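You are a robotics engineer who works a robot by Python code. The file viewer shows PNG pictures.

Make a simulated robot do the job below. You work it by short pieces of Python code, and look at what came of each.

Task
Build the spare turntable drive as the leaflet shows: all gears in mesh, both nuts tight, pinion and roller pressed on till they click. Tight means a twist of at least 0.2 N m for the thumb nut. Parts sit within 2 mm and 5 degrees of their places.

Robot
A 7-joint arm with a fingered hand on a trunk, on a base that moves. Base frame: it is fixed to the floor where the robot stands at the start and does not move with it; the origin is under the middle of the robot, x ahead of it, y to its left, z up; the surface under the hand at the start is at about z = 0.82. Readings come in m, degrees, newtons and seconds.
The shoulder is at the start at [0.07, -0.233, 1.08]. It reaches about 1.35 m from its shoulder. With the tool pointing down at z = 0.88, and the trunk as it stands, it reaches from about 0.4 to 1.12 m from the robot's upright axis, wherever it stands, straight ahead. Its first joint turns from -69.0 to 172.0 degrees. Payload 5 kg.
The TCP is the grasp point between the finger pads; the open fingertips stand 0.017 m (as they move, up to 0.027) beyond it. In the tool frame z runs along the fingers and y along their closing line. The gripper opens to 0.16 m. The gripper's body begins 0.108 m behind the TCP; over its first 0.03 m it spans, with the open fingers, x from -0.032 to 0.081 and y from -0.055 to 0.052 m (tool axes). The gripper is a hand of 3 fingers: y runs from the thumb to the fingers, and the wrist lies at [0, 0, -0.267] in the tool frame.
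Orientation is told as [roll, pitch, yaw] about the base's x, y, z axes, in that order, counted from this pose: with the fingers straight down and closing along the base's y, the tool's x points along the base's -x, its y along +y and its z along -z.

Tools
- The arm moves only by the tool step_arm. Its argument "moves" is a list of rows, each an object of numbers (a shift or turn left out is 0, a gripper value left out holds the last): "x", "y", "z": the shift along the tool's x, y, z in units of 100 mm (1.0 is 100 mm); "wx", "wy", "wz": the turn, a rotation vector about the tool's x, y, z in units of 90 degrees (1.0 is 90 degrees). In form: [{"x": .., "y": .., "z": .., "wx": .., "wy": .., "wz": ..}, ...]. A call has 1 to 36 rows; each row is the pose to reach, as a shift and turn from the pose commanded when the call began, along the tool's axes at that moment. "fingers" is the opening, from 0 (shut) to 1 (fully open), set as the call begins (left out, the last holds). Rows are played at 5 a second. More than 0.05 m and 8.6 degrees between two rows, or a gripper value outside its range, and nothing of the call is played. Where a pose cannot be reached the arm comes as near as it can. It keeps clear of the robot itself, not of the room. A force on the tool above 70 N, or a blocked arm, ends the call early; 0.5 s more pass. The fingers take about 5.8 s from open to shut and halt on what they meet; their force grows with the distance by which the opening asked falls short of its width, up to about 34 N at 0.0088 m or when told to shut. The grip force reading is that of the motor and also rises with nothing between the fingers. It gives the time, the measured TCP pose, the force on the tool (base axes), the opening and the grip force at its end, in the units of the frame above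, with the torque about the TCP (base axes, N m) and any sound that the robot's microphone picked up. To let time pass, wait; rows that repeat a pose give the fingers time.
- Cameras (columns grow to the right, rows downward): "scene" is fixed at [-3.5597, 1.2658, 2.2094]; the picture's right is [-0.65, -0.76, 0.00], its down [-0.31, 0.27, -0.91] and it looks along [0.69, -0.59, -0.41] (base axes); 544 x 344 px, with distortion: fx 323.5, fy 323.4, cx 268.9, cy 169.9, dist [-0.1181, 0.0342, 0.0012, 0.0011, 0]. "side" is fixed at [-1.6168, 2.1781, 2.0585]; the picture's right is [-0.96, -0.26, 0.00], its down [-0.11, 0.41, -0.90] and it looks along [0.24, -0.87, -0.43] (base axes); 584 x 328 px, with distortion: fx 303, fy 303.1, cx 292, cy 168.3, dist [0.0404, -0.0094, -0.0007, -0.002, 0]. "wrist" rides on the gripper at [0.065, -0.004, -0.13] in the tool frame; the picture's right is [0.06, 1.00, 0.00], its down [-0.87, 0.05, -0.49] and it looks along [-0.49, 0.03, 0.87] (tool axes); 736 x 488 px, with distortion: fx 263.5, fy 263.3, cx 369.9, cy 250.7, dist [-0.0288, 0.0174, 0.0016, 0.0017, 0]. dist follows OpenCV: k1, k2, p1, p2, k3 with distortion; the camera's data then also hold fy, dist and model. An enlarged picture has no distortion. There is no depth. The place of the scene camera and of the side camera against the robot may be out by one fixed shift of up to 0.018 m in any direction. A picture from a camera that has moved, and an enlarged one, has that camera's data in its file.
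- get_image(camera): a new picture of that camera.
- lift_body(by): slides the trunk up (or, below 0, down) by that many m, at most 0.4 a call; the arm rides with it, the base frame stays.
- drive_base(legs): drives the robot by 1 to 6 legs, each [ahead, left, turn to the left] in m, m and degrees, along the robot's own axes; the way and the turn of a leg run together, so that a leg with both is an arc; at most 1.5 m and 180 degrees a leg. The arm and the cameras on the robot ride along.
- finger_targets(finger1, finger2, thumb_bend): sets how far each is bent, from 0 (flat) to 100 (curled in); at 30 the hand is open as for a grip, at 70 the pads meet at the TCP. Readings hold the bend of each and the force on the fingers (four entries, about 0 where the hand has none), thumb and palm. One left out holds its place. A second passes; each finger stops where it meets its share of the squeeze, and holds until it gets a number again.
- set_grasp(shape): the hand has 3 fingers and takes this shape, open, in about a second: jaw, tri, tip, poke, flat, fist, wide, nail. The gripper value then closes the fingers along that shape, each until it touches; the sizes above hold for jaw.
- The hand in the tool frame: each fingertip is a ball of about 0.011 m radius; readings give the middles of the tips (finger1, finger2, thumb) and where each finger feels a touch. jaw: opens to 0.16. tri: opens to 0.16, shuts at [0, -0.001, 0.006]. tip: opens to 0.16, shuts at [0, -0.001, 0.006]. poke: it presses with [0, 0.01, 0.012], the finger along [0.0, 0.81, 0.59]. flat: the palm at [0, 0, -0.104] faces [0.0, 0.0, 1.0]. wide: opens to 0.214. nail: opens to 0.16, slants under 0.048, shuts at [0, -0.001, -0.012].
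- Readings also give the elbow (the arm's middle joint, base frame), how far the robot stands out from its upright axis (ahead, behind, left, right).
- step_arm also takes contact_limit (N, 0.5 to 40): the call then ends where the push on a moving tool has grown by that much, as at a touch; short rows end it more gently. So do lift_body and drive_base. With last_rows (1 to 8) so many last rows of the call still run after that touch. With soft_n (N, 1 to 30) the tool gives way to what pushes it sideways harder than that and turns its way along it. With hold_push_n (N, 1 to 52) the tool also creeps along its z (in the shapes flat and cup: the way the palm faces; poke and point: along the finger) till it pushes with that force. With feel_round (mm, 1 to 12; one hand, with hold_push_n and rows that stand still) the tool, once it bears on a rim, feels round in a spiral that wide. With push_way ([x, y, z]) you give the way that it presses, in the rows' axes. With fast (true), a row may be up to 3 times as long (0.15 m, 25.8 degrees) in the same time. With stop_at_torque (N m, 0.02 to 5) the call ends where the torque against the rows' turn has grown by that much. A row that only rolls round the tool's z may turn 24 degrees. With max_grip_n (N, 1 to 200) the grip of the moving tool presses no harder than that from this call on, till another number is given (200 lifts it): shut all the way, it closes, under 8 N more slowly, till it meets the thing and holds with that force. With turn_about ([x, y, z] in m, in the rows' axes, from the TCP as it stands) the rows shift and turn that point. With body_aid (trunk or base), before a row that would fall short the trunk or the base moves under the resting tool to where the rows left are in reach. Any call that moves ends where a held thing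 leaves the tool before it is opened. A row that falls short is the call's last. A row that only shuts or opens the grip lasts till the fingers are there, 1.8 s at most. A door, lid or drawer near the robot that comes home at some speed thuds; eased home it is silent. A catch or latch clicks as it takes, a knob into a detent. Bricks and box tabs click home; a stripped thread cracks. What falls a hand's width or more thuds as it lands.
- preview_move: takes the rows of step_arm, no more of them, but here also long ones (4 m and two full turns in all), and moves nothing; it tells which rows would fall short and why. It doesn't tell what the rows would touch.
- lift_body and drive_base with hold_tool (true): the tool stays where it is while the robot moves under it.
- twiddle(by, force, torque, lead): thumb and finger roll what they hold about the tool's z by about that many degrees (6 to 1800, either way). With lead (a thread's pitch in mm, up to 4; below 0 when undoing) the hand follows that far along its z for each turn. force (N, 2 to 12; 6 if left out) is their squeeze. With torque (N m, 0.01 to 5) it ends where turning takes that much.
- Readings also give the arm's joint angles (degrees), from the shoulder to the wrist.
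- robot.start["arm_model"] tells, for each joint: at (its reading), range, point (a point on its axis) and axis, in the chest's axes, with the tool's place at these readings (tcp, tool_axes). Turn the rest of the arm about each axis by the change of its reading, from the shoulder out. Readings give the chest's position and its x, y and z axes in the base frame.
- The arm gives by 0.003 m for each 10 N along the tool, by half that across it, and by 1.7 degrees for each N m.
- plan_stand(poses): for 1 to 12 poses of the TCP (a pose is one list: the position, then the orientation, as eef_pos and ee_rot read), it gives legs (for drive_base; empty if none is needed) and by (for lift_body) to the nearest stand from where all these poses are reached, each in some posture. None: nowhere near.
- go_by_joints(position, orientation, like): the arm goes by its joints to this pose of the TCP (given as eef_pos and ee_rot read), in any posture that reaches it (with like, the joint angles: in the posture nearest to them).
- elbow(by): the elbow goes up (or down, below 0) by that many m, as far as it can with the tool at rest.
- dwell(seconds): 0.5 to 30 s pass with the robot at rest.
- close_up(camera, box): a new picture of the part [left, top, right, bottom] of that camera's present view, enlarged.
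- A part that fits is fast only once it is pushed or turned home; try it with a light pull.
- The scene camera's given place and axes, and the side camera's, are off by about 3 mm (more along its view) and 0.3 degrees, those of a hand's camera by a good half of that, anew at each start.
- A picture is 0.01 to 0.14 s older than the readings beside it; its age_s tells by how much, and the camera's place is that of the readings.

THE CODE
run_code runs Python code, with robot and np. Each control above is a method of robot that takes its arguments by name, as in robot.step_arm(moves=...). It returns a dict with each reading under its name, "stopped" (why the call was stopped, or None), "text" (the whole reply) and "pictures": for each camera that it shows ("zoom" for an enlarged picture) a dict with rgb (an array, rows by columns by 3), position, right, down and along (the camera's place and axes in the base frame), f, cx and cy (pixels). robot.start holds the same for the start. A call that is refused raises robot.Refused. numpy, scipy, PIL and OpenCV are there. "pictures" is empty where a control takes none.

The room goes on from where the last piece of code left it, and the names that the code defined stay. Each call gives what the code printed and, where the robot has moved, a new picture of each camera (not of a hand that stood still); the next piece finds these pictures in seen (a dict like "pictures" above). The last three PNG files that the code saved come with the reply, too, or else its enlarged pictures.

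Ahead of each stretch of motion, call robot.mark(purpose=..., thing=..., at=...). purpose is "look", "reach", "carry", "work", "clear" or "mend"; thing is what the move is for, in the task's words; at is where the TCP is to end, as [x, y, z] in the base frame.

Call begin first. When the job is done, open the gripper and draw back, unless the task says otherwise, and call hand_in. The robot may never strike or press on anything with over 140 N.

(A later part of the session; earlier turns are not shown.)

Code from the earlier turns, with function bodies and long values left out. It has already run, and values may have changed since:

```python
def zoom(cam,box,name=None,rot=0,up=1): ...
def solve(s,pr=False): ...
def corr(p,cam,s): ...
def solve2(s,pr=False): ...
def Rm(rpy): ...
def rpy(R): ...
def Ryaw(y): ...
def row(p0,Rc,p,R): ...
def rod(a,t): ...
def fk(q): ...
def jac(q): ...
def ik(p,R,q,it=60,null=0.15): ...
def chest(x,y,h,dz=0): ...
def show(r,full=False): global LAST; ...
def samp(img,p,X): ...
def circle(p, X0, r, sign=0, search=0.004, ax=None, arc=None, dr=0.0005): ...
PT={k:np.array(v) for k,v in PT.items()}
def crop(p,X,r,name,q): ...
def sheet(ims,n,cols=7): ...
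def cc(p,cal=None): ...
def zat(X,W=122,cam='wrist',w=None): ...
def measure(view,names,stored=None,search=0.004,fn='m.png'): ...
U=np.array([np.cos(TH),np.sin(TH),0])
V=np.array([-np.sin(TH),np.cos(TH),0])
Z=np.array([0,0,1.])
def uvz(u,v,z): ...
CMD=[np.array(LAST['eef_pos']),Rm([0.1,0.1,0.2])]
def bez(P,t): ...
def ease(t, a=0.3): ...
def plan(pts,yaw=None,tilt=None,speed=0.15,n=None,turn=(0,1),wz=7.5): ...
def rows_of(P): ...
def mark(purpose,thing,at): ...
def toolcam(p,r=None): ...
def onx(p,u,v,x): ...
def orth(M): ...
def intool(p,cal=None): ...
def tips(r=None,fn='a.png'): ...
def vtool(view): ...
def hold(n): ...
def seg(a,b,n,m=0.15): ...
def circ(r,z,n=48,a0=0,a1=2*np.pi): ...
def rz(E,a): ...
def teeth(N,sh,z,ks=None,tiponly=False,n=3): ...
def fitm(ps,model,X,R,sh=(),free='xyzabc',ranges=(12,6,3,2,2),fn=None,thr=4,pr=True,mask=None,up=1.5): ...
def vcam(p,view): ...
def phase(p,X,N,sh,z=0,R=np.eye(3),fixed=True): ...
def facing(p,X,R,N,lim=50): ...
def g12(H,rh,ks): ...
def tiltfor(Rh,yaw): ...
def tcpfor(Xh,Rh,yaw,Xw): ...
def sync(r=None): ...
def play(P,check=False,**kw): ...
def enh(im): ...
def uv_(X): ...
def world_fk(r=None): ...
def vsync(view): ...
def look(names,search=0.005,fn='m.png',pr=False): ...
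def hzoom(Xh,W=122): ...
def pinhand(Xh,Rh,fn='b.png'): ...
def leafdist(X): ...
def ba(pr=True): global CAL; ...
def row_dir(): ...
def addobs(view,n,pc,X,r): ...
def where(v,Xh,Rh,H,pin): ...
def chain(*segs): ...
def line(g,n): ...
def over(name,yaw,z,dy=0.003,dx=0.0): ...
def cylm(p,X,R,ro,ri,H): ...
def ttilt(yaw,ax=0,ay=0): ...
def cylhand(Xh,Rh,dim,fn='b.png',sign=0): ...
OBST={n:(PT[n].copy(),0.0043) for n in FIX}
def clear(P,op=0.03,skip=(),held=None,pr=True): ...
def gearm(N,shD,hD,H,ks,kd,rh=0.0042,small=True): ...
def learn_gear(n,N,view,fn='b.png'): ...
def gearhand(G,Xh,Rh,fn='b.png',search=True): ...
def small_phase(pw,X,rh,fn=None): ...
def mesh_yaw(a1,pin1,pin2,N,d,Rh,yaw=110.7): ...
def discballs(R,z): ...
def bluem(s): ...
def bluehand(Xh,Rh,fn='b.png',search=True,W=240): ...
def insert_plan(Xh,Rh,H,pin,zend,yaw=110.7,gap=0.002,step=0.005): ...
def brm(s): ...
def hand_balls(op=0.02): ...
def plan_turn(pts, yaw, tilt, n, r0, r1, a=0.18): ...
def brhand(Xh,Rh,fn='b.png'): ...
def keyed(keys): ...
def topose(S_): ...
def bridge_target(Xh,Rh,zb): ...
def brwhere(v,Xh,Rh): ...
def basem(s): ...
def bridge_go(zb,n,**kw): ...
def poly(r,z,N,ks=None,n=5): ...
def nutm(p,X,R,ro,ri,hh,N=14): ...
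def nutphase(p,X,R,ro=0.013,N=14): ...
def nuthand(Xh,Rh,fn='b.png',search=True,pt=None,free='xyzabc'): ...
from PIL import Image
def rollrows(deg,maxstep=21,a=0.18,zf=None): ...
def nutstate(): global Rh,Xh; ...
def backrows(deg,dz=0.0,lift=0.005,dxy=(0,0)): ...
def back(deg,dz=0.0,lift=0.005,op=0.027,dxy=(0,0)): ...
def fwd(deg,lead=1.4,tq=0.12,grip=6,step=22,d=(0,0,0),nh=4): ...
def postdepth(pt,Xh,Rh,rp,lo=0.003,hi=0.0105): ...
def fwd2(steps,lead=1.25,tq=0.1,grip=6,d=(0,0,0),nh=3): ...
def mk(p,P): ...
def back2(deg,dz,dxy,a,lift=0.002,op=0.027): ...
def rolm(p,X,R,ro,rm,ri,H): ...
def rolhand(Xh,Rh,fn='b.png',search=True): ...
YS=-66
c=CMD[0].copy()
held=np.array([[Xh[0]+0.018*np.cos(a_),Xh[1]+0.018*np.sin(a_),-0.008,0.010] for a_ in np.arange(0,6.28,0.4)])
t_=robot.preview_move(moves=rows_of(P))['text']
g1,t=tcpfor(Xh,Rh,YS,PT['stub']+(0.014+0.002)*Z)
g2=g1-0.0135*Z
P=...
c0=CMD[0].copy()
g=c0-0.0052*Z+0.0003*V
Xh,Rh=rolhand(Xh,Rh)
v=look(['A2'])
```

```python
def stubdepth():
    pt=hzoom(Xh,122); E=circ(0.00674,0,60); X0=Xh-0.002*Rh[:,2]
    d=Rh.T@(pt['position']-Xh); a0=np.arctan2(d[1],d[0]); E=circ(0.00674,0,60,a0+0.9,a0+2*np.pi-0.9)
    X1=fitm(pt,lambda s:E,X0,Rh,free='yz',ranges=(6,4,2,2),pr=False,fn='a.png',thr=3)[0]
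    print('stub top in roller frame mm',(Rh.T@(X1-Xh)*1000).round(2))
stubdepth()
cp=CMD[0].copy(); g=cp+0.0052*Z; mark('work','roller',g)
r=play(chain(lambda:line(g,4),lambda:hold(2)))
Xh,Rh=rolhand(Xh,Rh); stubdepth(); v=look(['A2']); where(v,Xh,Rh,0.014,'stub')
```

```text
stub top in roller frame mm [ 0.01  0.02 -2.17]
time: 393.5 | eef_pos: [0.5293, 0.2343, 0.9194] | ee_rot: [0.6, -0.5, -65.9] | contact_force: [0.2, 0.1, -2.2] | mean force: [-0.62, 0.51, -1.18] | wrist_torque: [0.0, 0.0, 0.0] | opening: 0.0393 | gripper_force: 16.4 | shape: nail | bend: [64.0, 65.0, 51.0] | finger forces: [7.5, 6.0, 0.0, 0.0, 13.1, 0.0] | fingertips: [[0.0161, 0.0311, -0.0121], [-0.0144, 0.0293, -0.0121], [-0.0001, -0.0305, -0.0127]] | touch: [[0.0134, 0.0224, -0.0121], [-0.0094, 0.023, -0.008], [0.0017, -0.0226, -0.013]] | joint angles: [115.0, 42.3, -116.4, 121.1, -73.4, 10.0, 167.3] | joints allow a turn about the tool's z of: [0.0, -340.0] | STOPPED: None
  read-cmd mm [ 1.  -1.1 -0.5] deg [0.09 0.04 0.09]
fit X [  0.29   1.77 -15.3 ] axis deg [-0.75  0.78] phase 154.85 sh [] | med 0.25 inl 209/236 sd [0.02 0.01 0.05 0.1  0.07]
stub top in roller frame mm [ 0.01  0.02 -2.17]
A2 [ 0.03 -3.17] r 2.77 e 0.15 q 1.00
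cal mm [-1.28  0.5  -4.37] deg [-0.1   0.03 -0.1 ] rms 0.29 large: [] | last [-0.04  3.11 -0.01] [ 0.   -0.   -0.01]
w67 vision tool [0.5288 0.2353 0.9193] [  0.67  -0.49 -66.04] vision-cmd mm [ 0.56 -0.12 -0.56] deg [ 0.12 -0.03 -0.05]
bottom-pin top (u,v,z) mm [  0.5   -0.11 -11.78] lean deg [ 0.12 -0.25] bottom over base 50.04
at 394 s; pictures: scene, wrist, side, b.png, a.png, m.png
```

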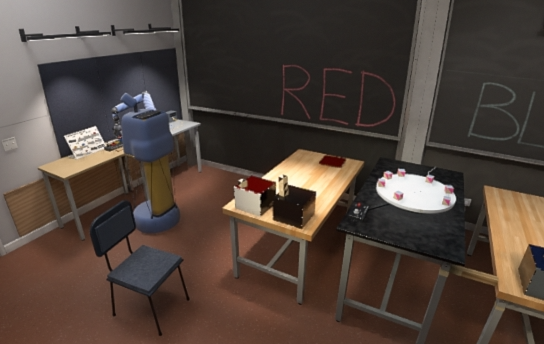

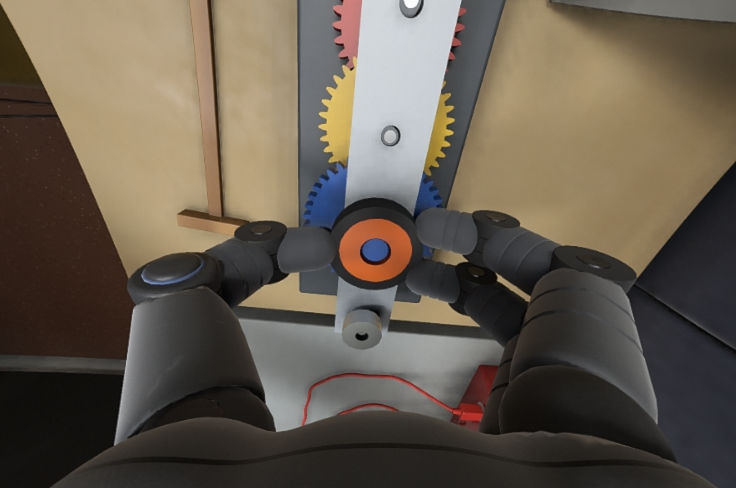

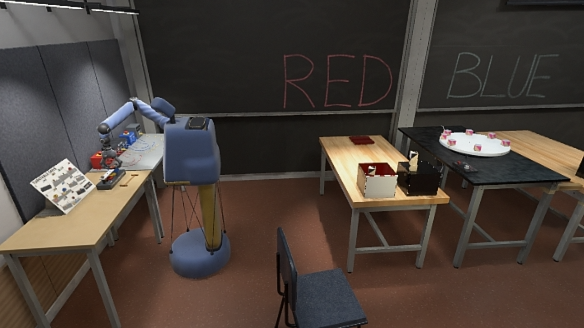

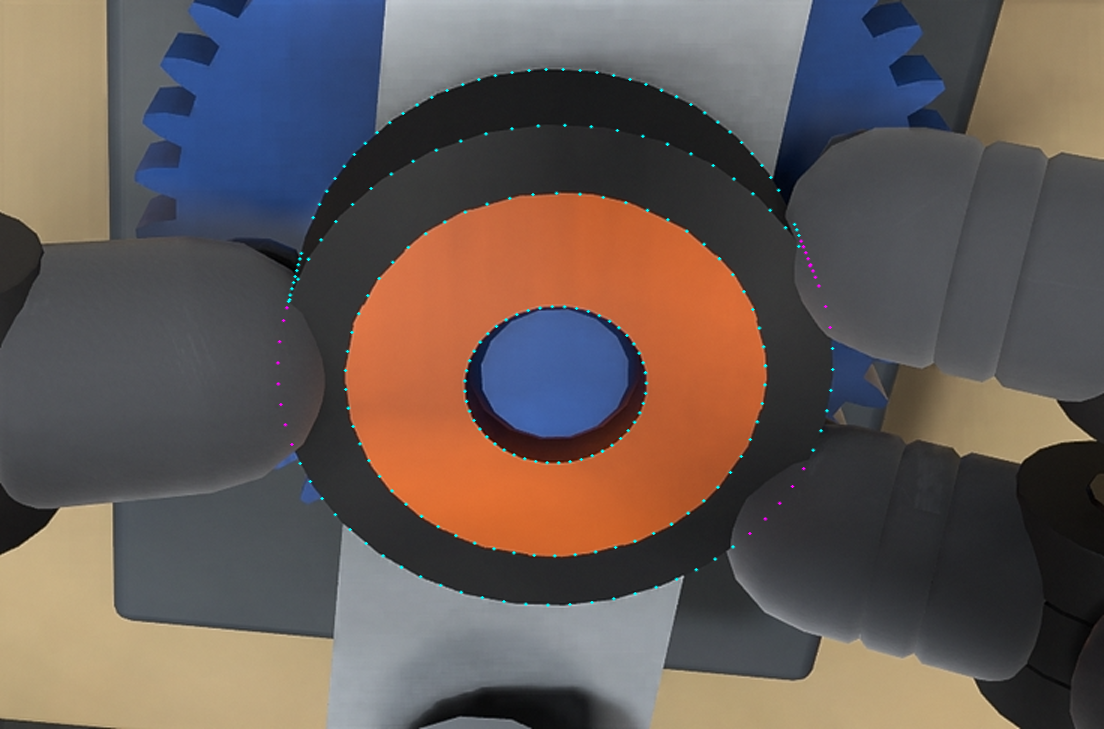

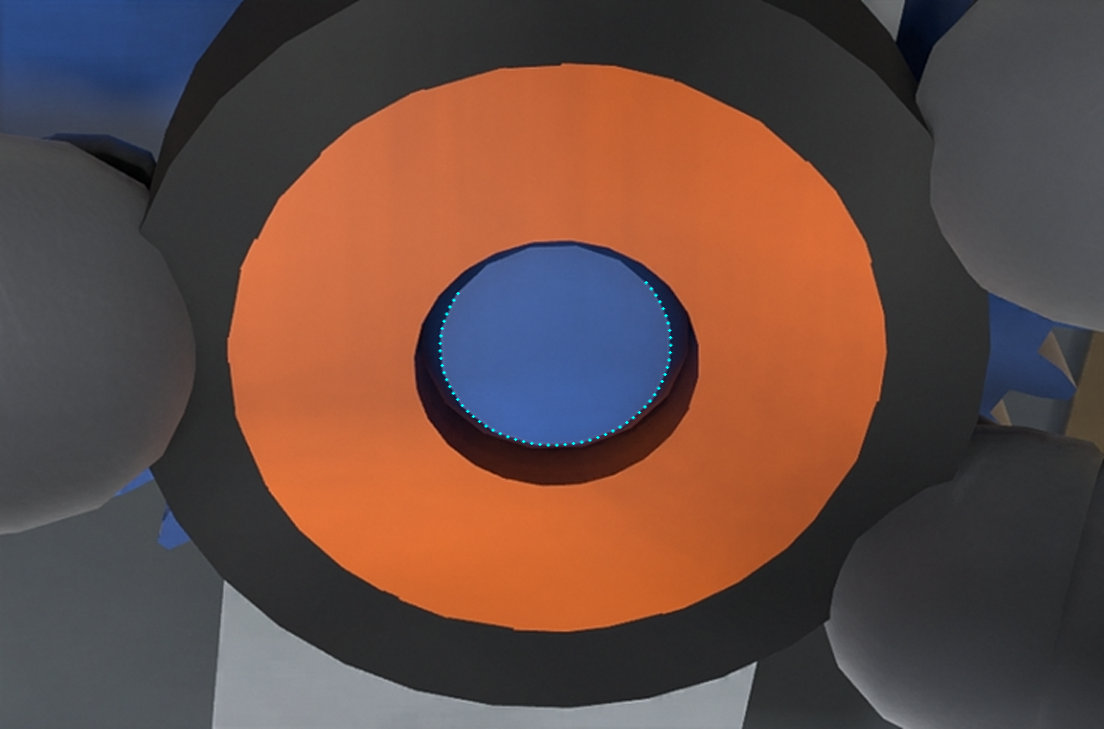

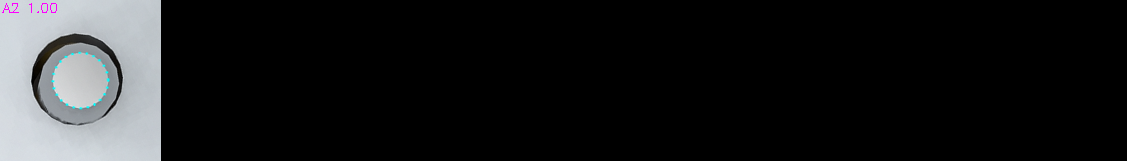

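```python
c=CMD[0].copy(); OBST['roller']=(PT['stub']+0.0022*Z,0.025)
g=uvz(0.42,0.10,0.985)
P=chain(lambda:line(c-0.0009*Z,1),lambda:hold(3),lambda:plan_turn([c+0.05*Z,c+0.075*Z,g+0.02*Z+0.08*U,g],20.5,[0,0,0],19,4,19))
print([ (uv_(p[0])).round(3).tolist()+[round(p[2])] for p in P]); clear(P[8:],0.047,skip=('roller','blue','blueD')+tuple('br%d'%i for i in range(15,24)))
mark('clear','roller',g); r=play(P,check=True,fingers=0.047/0.16)
```

```text
max turn/row 7.001538929215485
[[0.577, 0.035, 0.919, -66], [0.577, 0.035, 0.919, -66], [0.577, 0.035, 0.919, -66], [0.577, 0.035, 0.919, -66], [0.577, 0.035, 0.92, -66], [0.577, 0.035, 0.923, -66], [0.577, 0.036, 0.93, -66], [0.577, 0.036, 0.941, -66], [0.575, 0.038, 0.955, -65], [0.569, 0.042, 0.97, -61], [0.558, 0.049, 0.98, -54], [0.545, 0.057, 0.987, -47], [0.532, 0.065, 0.991, -40], [0.517, 0.073, 0.993, -33], [0.502, 0.08, 0.994, -26], [0.487, 0.086, 0.994, -19], [0.471, 0.092, 0.994, -12], [0.456, 0.096, 0.992, -5], [0.441, 0.098, 0.99, 2], [0.43, 0.1, 0.987, 9], [0.424, 0.1, 0.986, 16], [0.421, 0.1, 0.985, 20], [0.42, 0.1, 0.985, 20]]
clear mm [('br14', np.float64(23.5)), ('A3', np.float64(28.5)), ('br13', np.float64(28.9)), ('br24', np.float64(31.4))]
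time: 399.4 | eef_pos: [0.3597, 0.2404, 0.9835] | ee_rot: [0.1, -0.2, 20.5] | contact_force: [-0.2, 0.0, -0.2] | wrist_torque: [-0.02, 0.03, 0.01] | opening: 0.0484 | gripper_force: 0.0 | shape: nail | bend: [62.0, 62.0, 47.0] | finger forces: [0.1, 0.1, 0.0, 0.0, 0.0, 0.0] | fingertips: [[0.0149, 0.034, -0.0106], [-0.0151, 0.0339, -0.0124], [0.0004, -0.0349, -0.0132]] | joint angles: [125.5, 36.8, -114.4, 140.1, -67.5, 16.0, 105.3] | joints allow a turn about the tool's z of: [60.0, -270.0] | STOPPED: None
  read-cmd mm [ 1.3 -0.4 -1.5] deg [ 0.16 -0.15  0.  ]
at 399 s; pictures: scene, wrist, side
```

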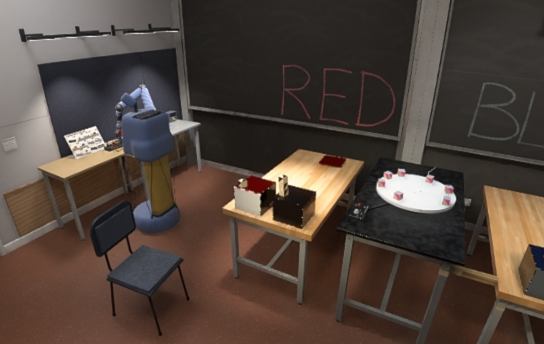

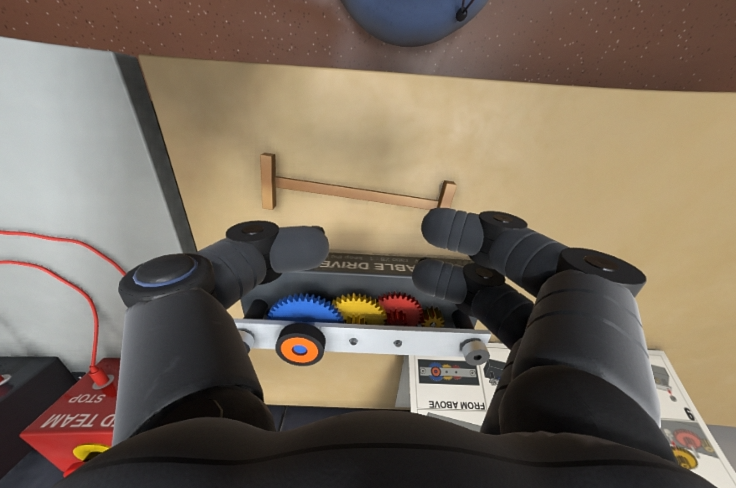

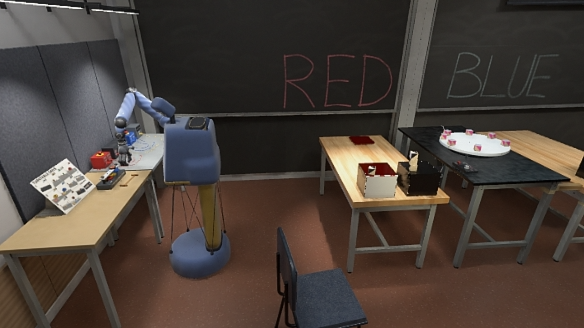

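```python
v=look(['A1','A2']); tp,Rt=vtool(v)
Xr,Rr=rolhand(Rt.T@(PT['stub']+0.002*Z-tp),Rt.T,search=False); where(v,Xr,Rr,0.014,'stub')
def sv(box,fn,g=0.7):
    p=zoom('wrist',box); Image.fromarray((255*(p['rgb']/255.)**g).astype(np.uint8)).rotate(180).resize((1472,976),Image.LANCZOS).save(fn); return p
sv([225,235,515,427],'a.png'); pA=sv([265,275,395,361],'b.png'); pB=sv([360,285,495,374],'c.png')
```

```text
A1 [ 1.28 -0.12] r 2.79 e 0.25 q 0.83
A2 [ 1.15 -0.08] r 2.76 e 0.17 q 0.86
cal mm [-1.28  0.5  -4.37] deg [-0.1   0.03 -0.1 ] rms 0.29 large: [] | last [-1.38 -0.14  0.29] [-0.03 -0.    0.06]
w68 vision tool [0.359  0.2402 0.9843] [ 0.18 -0.21 20.42] vision-cmd mm [ 0.58 -0.54 -0.74] deg [ 0.24 -0.13 -0.08]
fit X [-158.14  -63.44   49.78] axis deg [-0.27  0.21] phase -159.58 sh [] | med 0.24 inl 235/236 sd [0.16 0.05 0.14 0.09 0.08]
bottom-pin top (u,v,z) mm [ -0.21  -0.09 -11.57] lean deg [0.07 0.03] bottom over base 50.26
at 399 s; pictures: a.png, b.png, c.png
```

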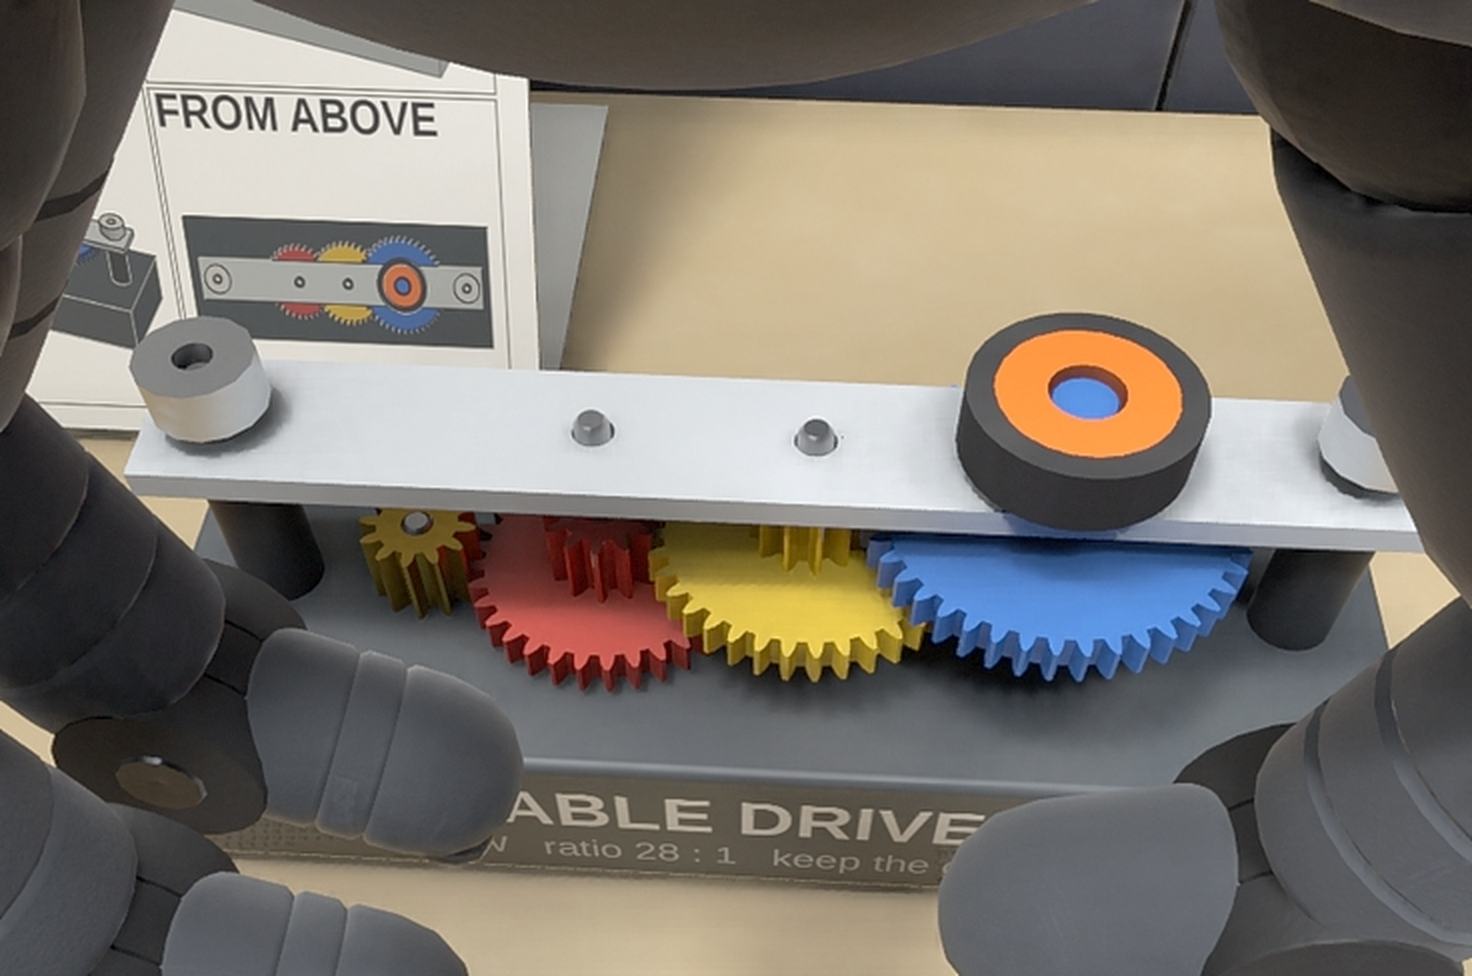

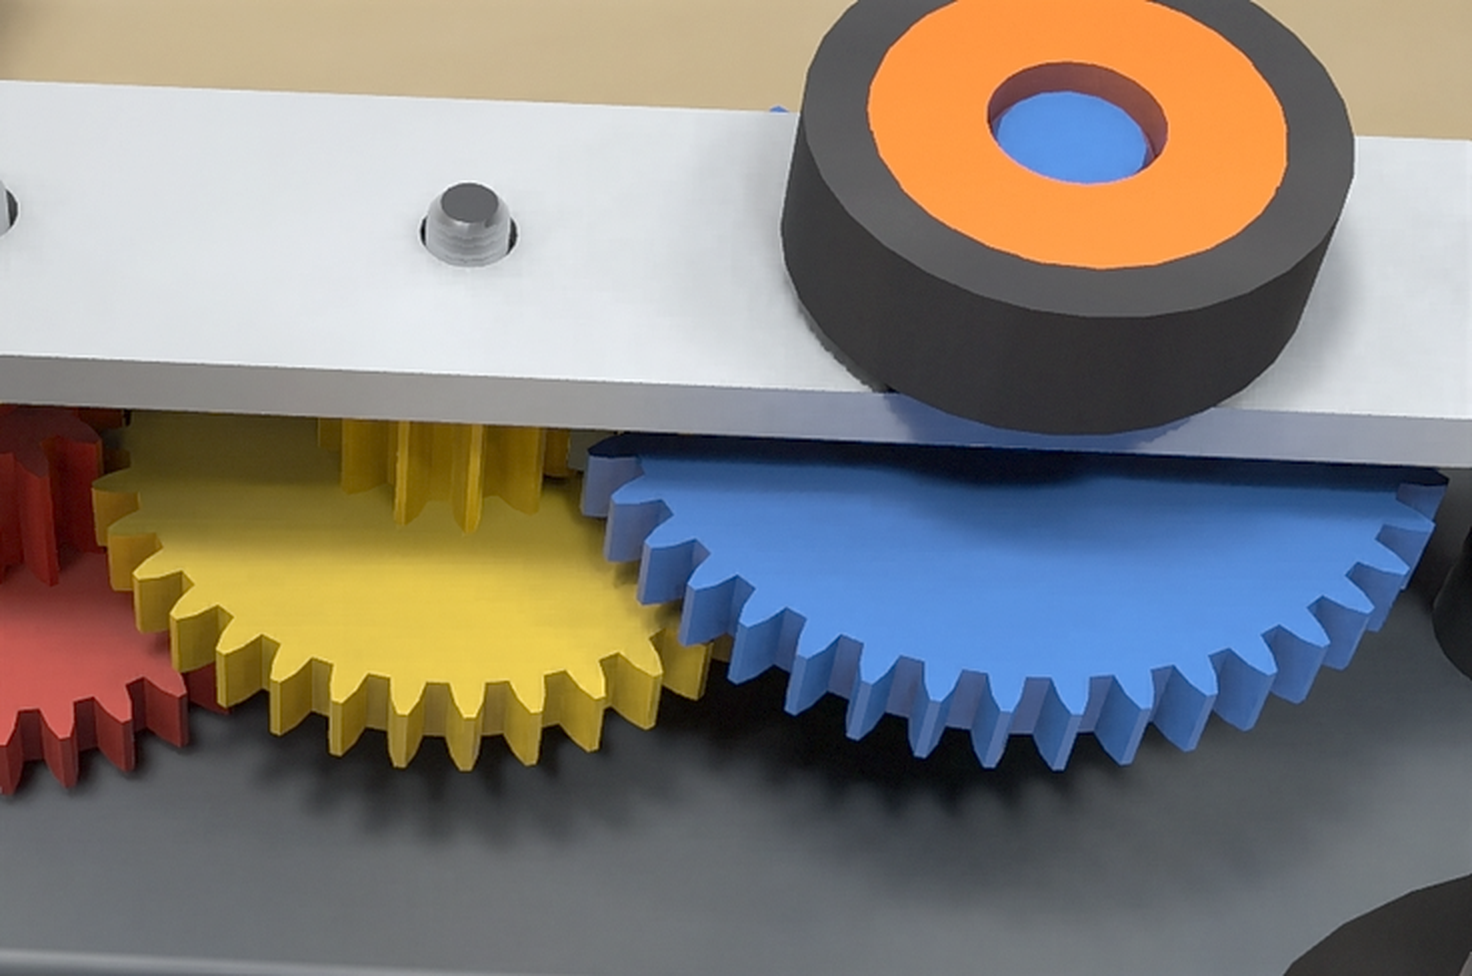

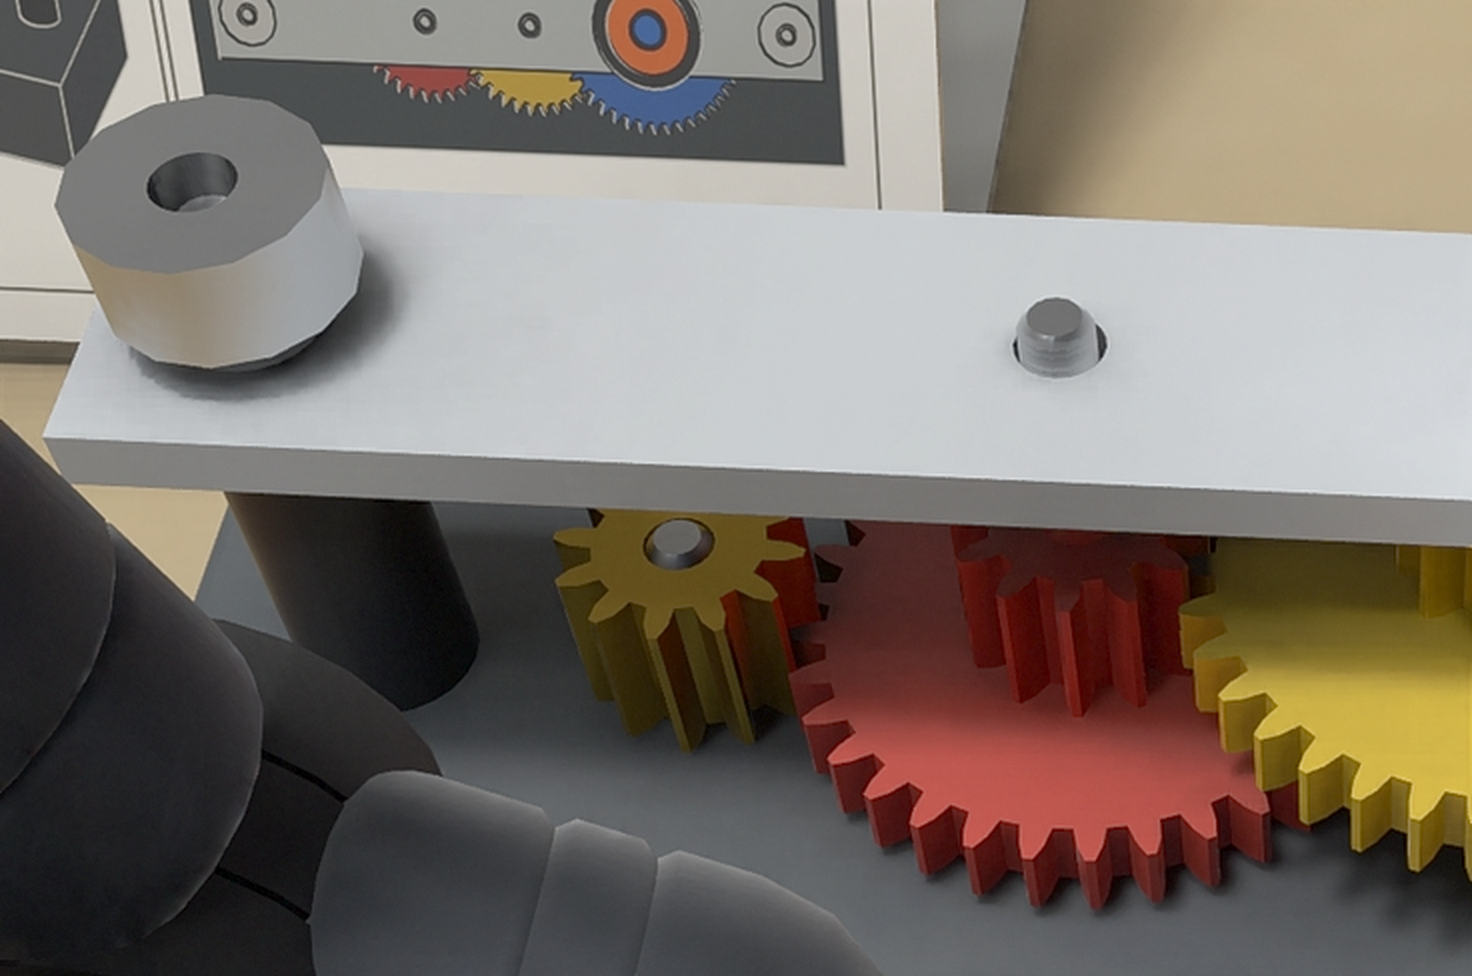

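Request:
hand_in()

```text
Handed in.
```

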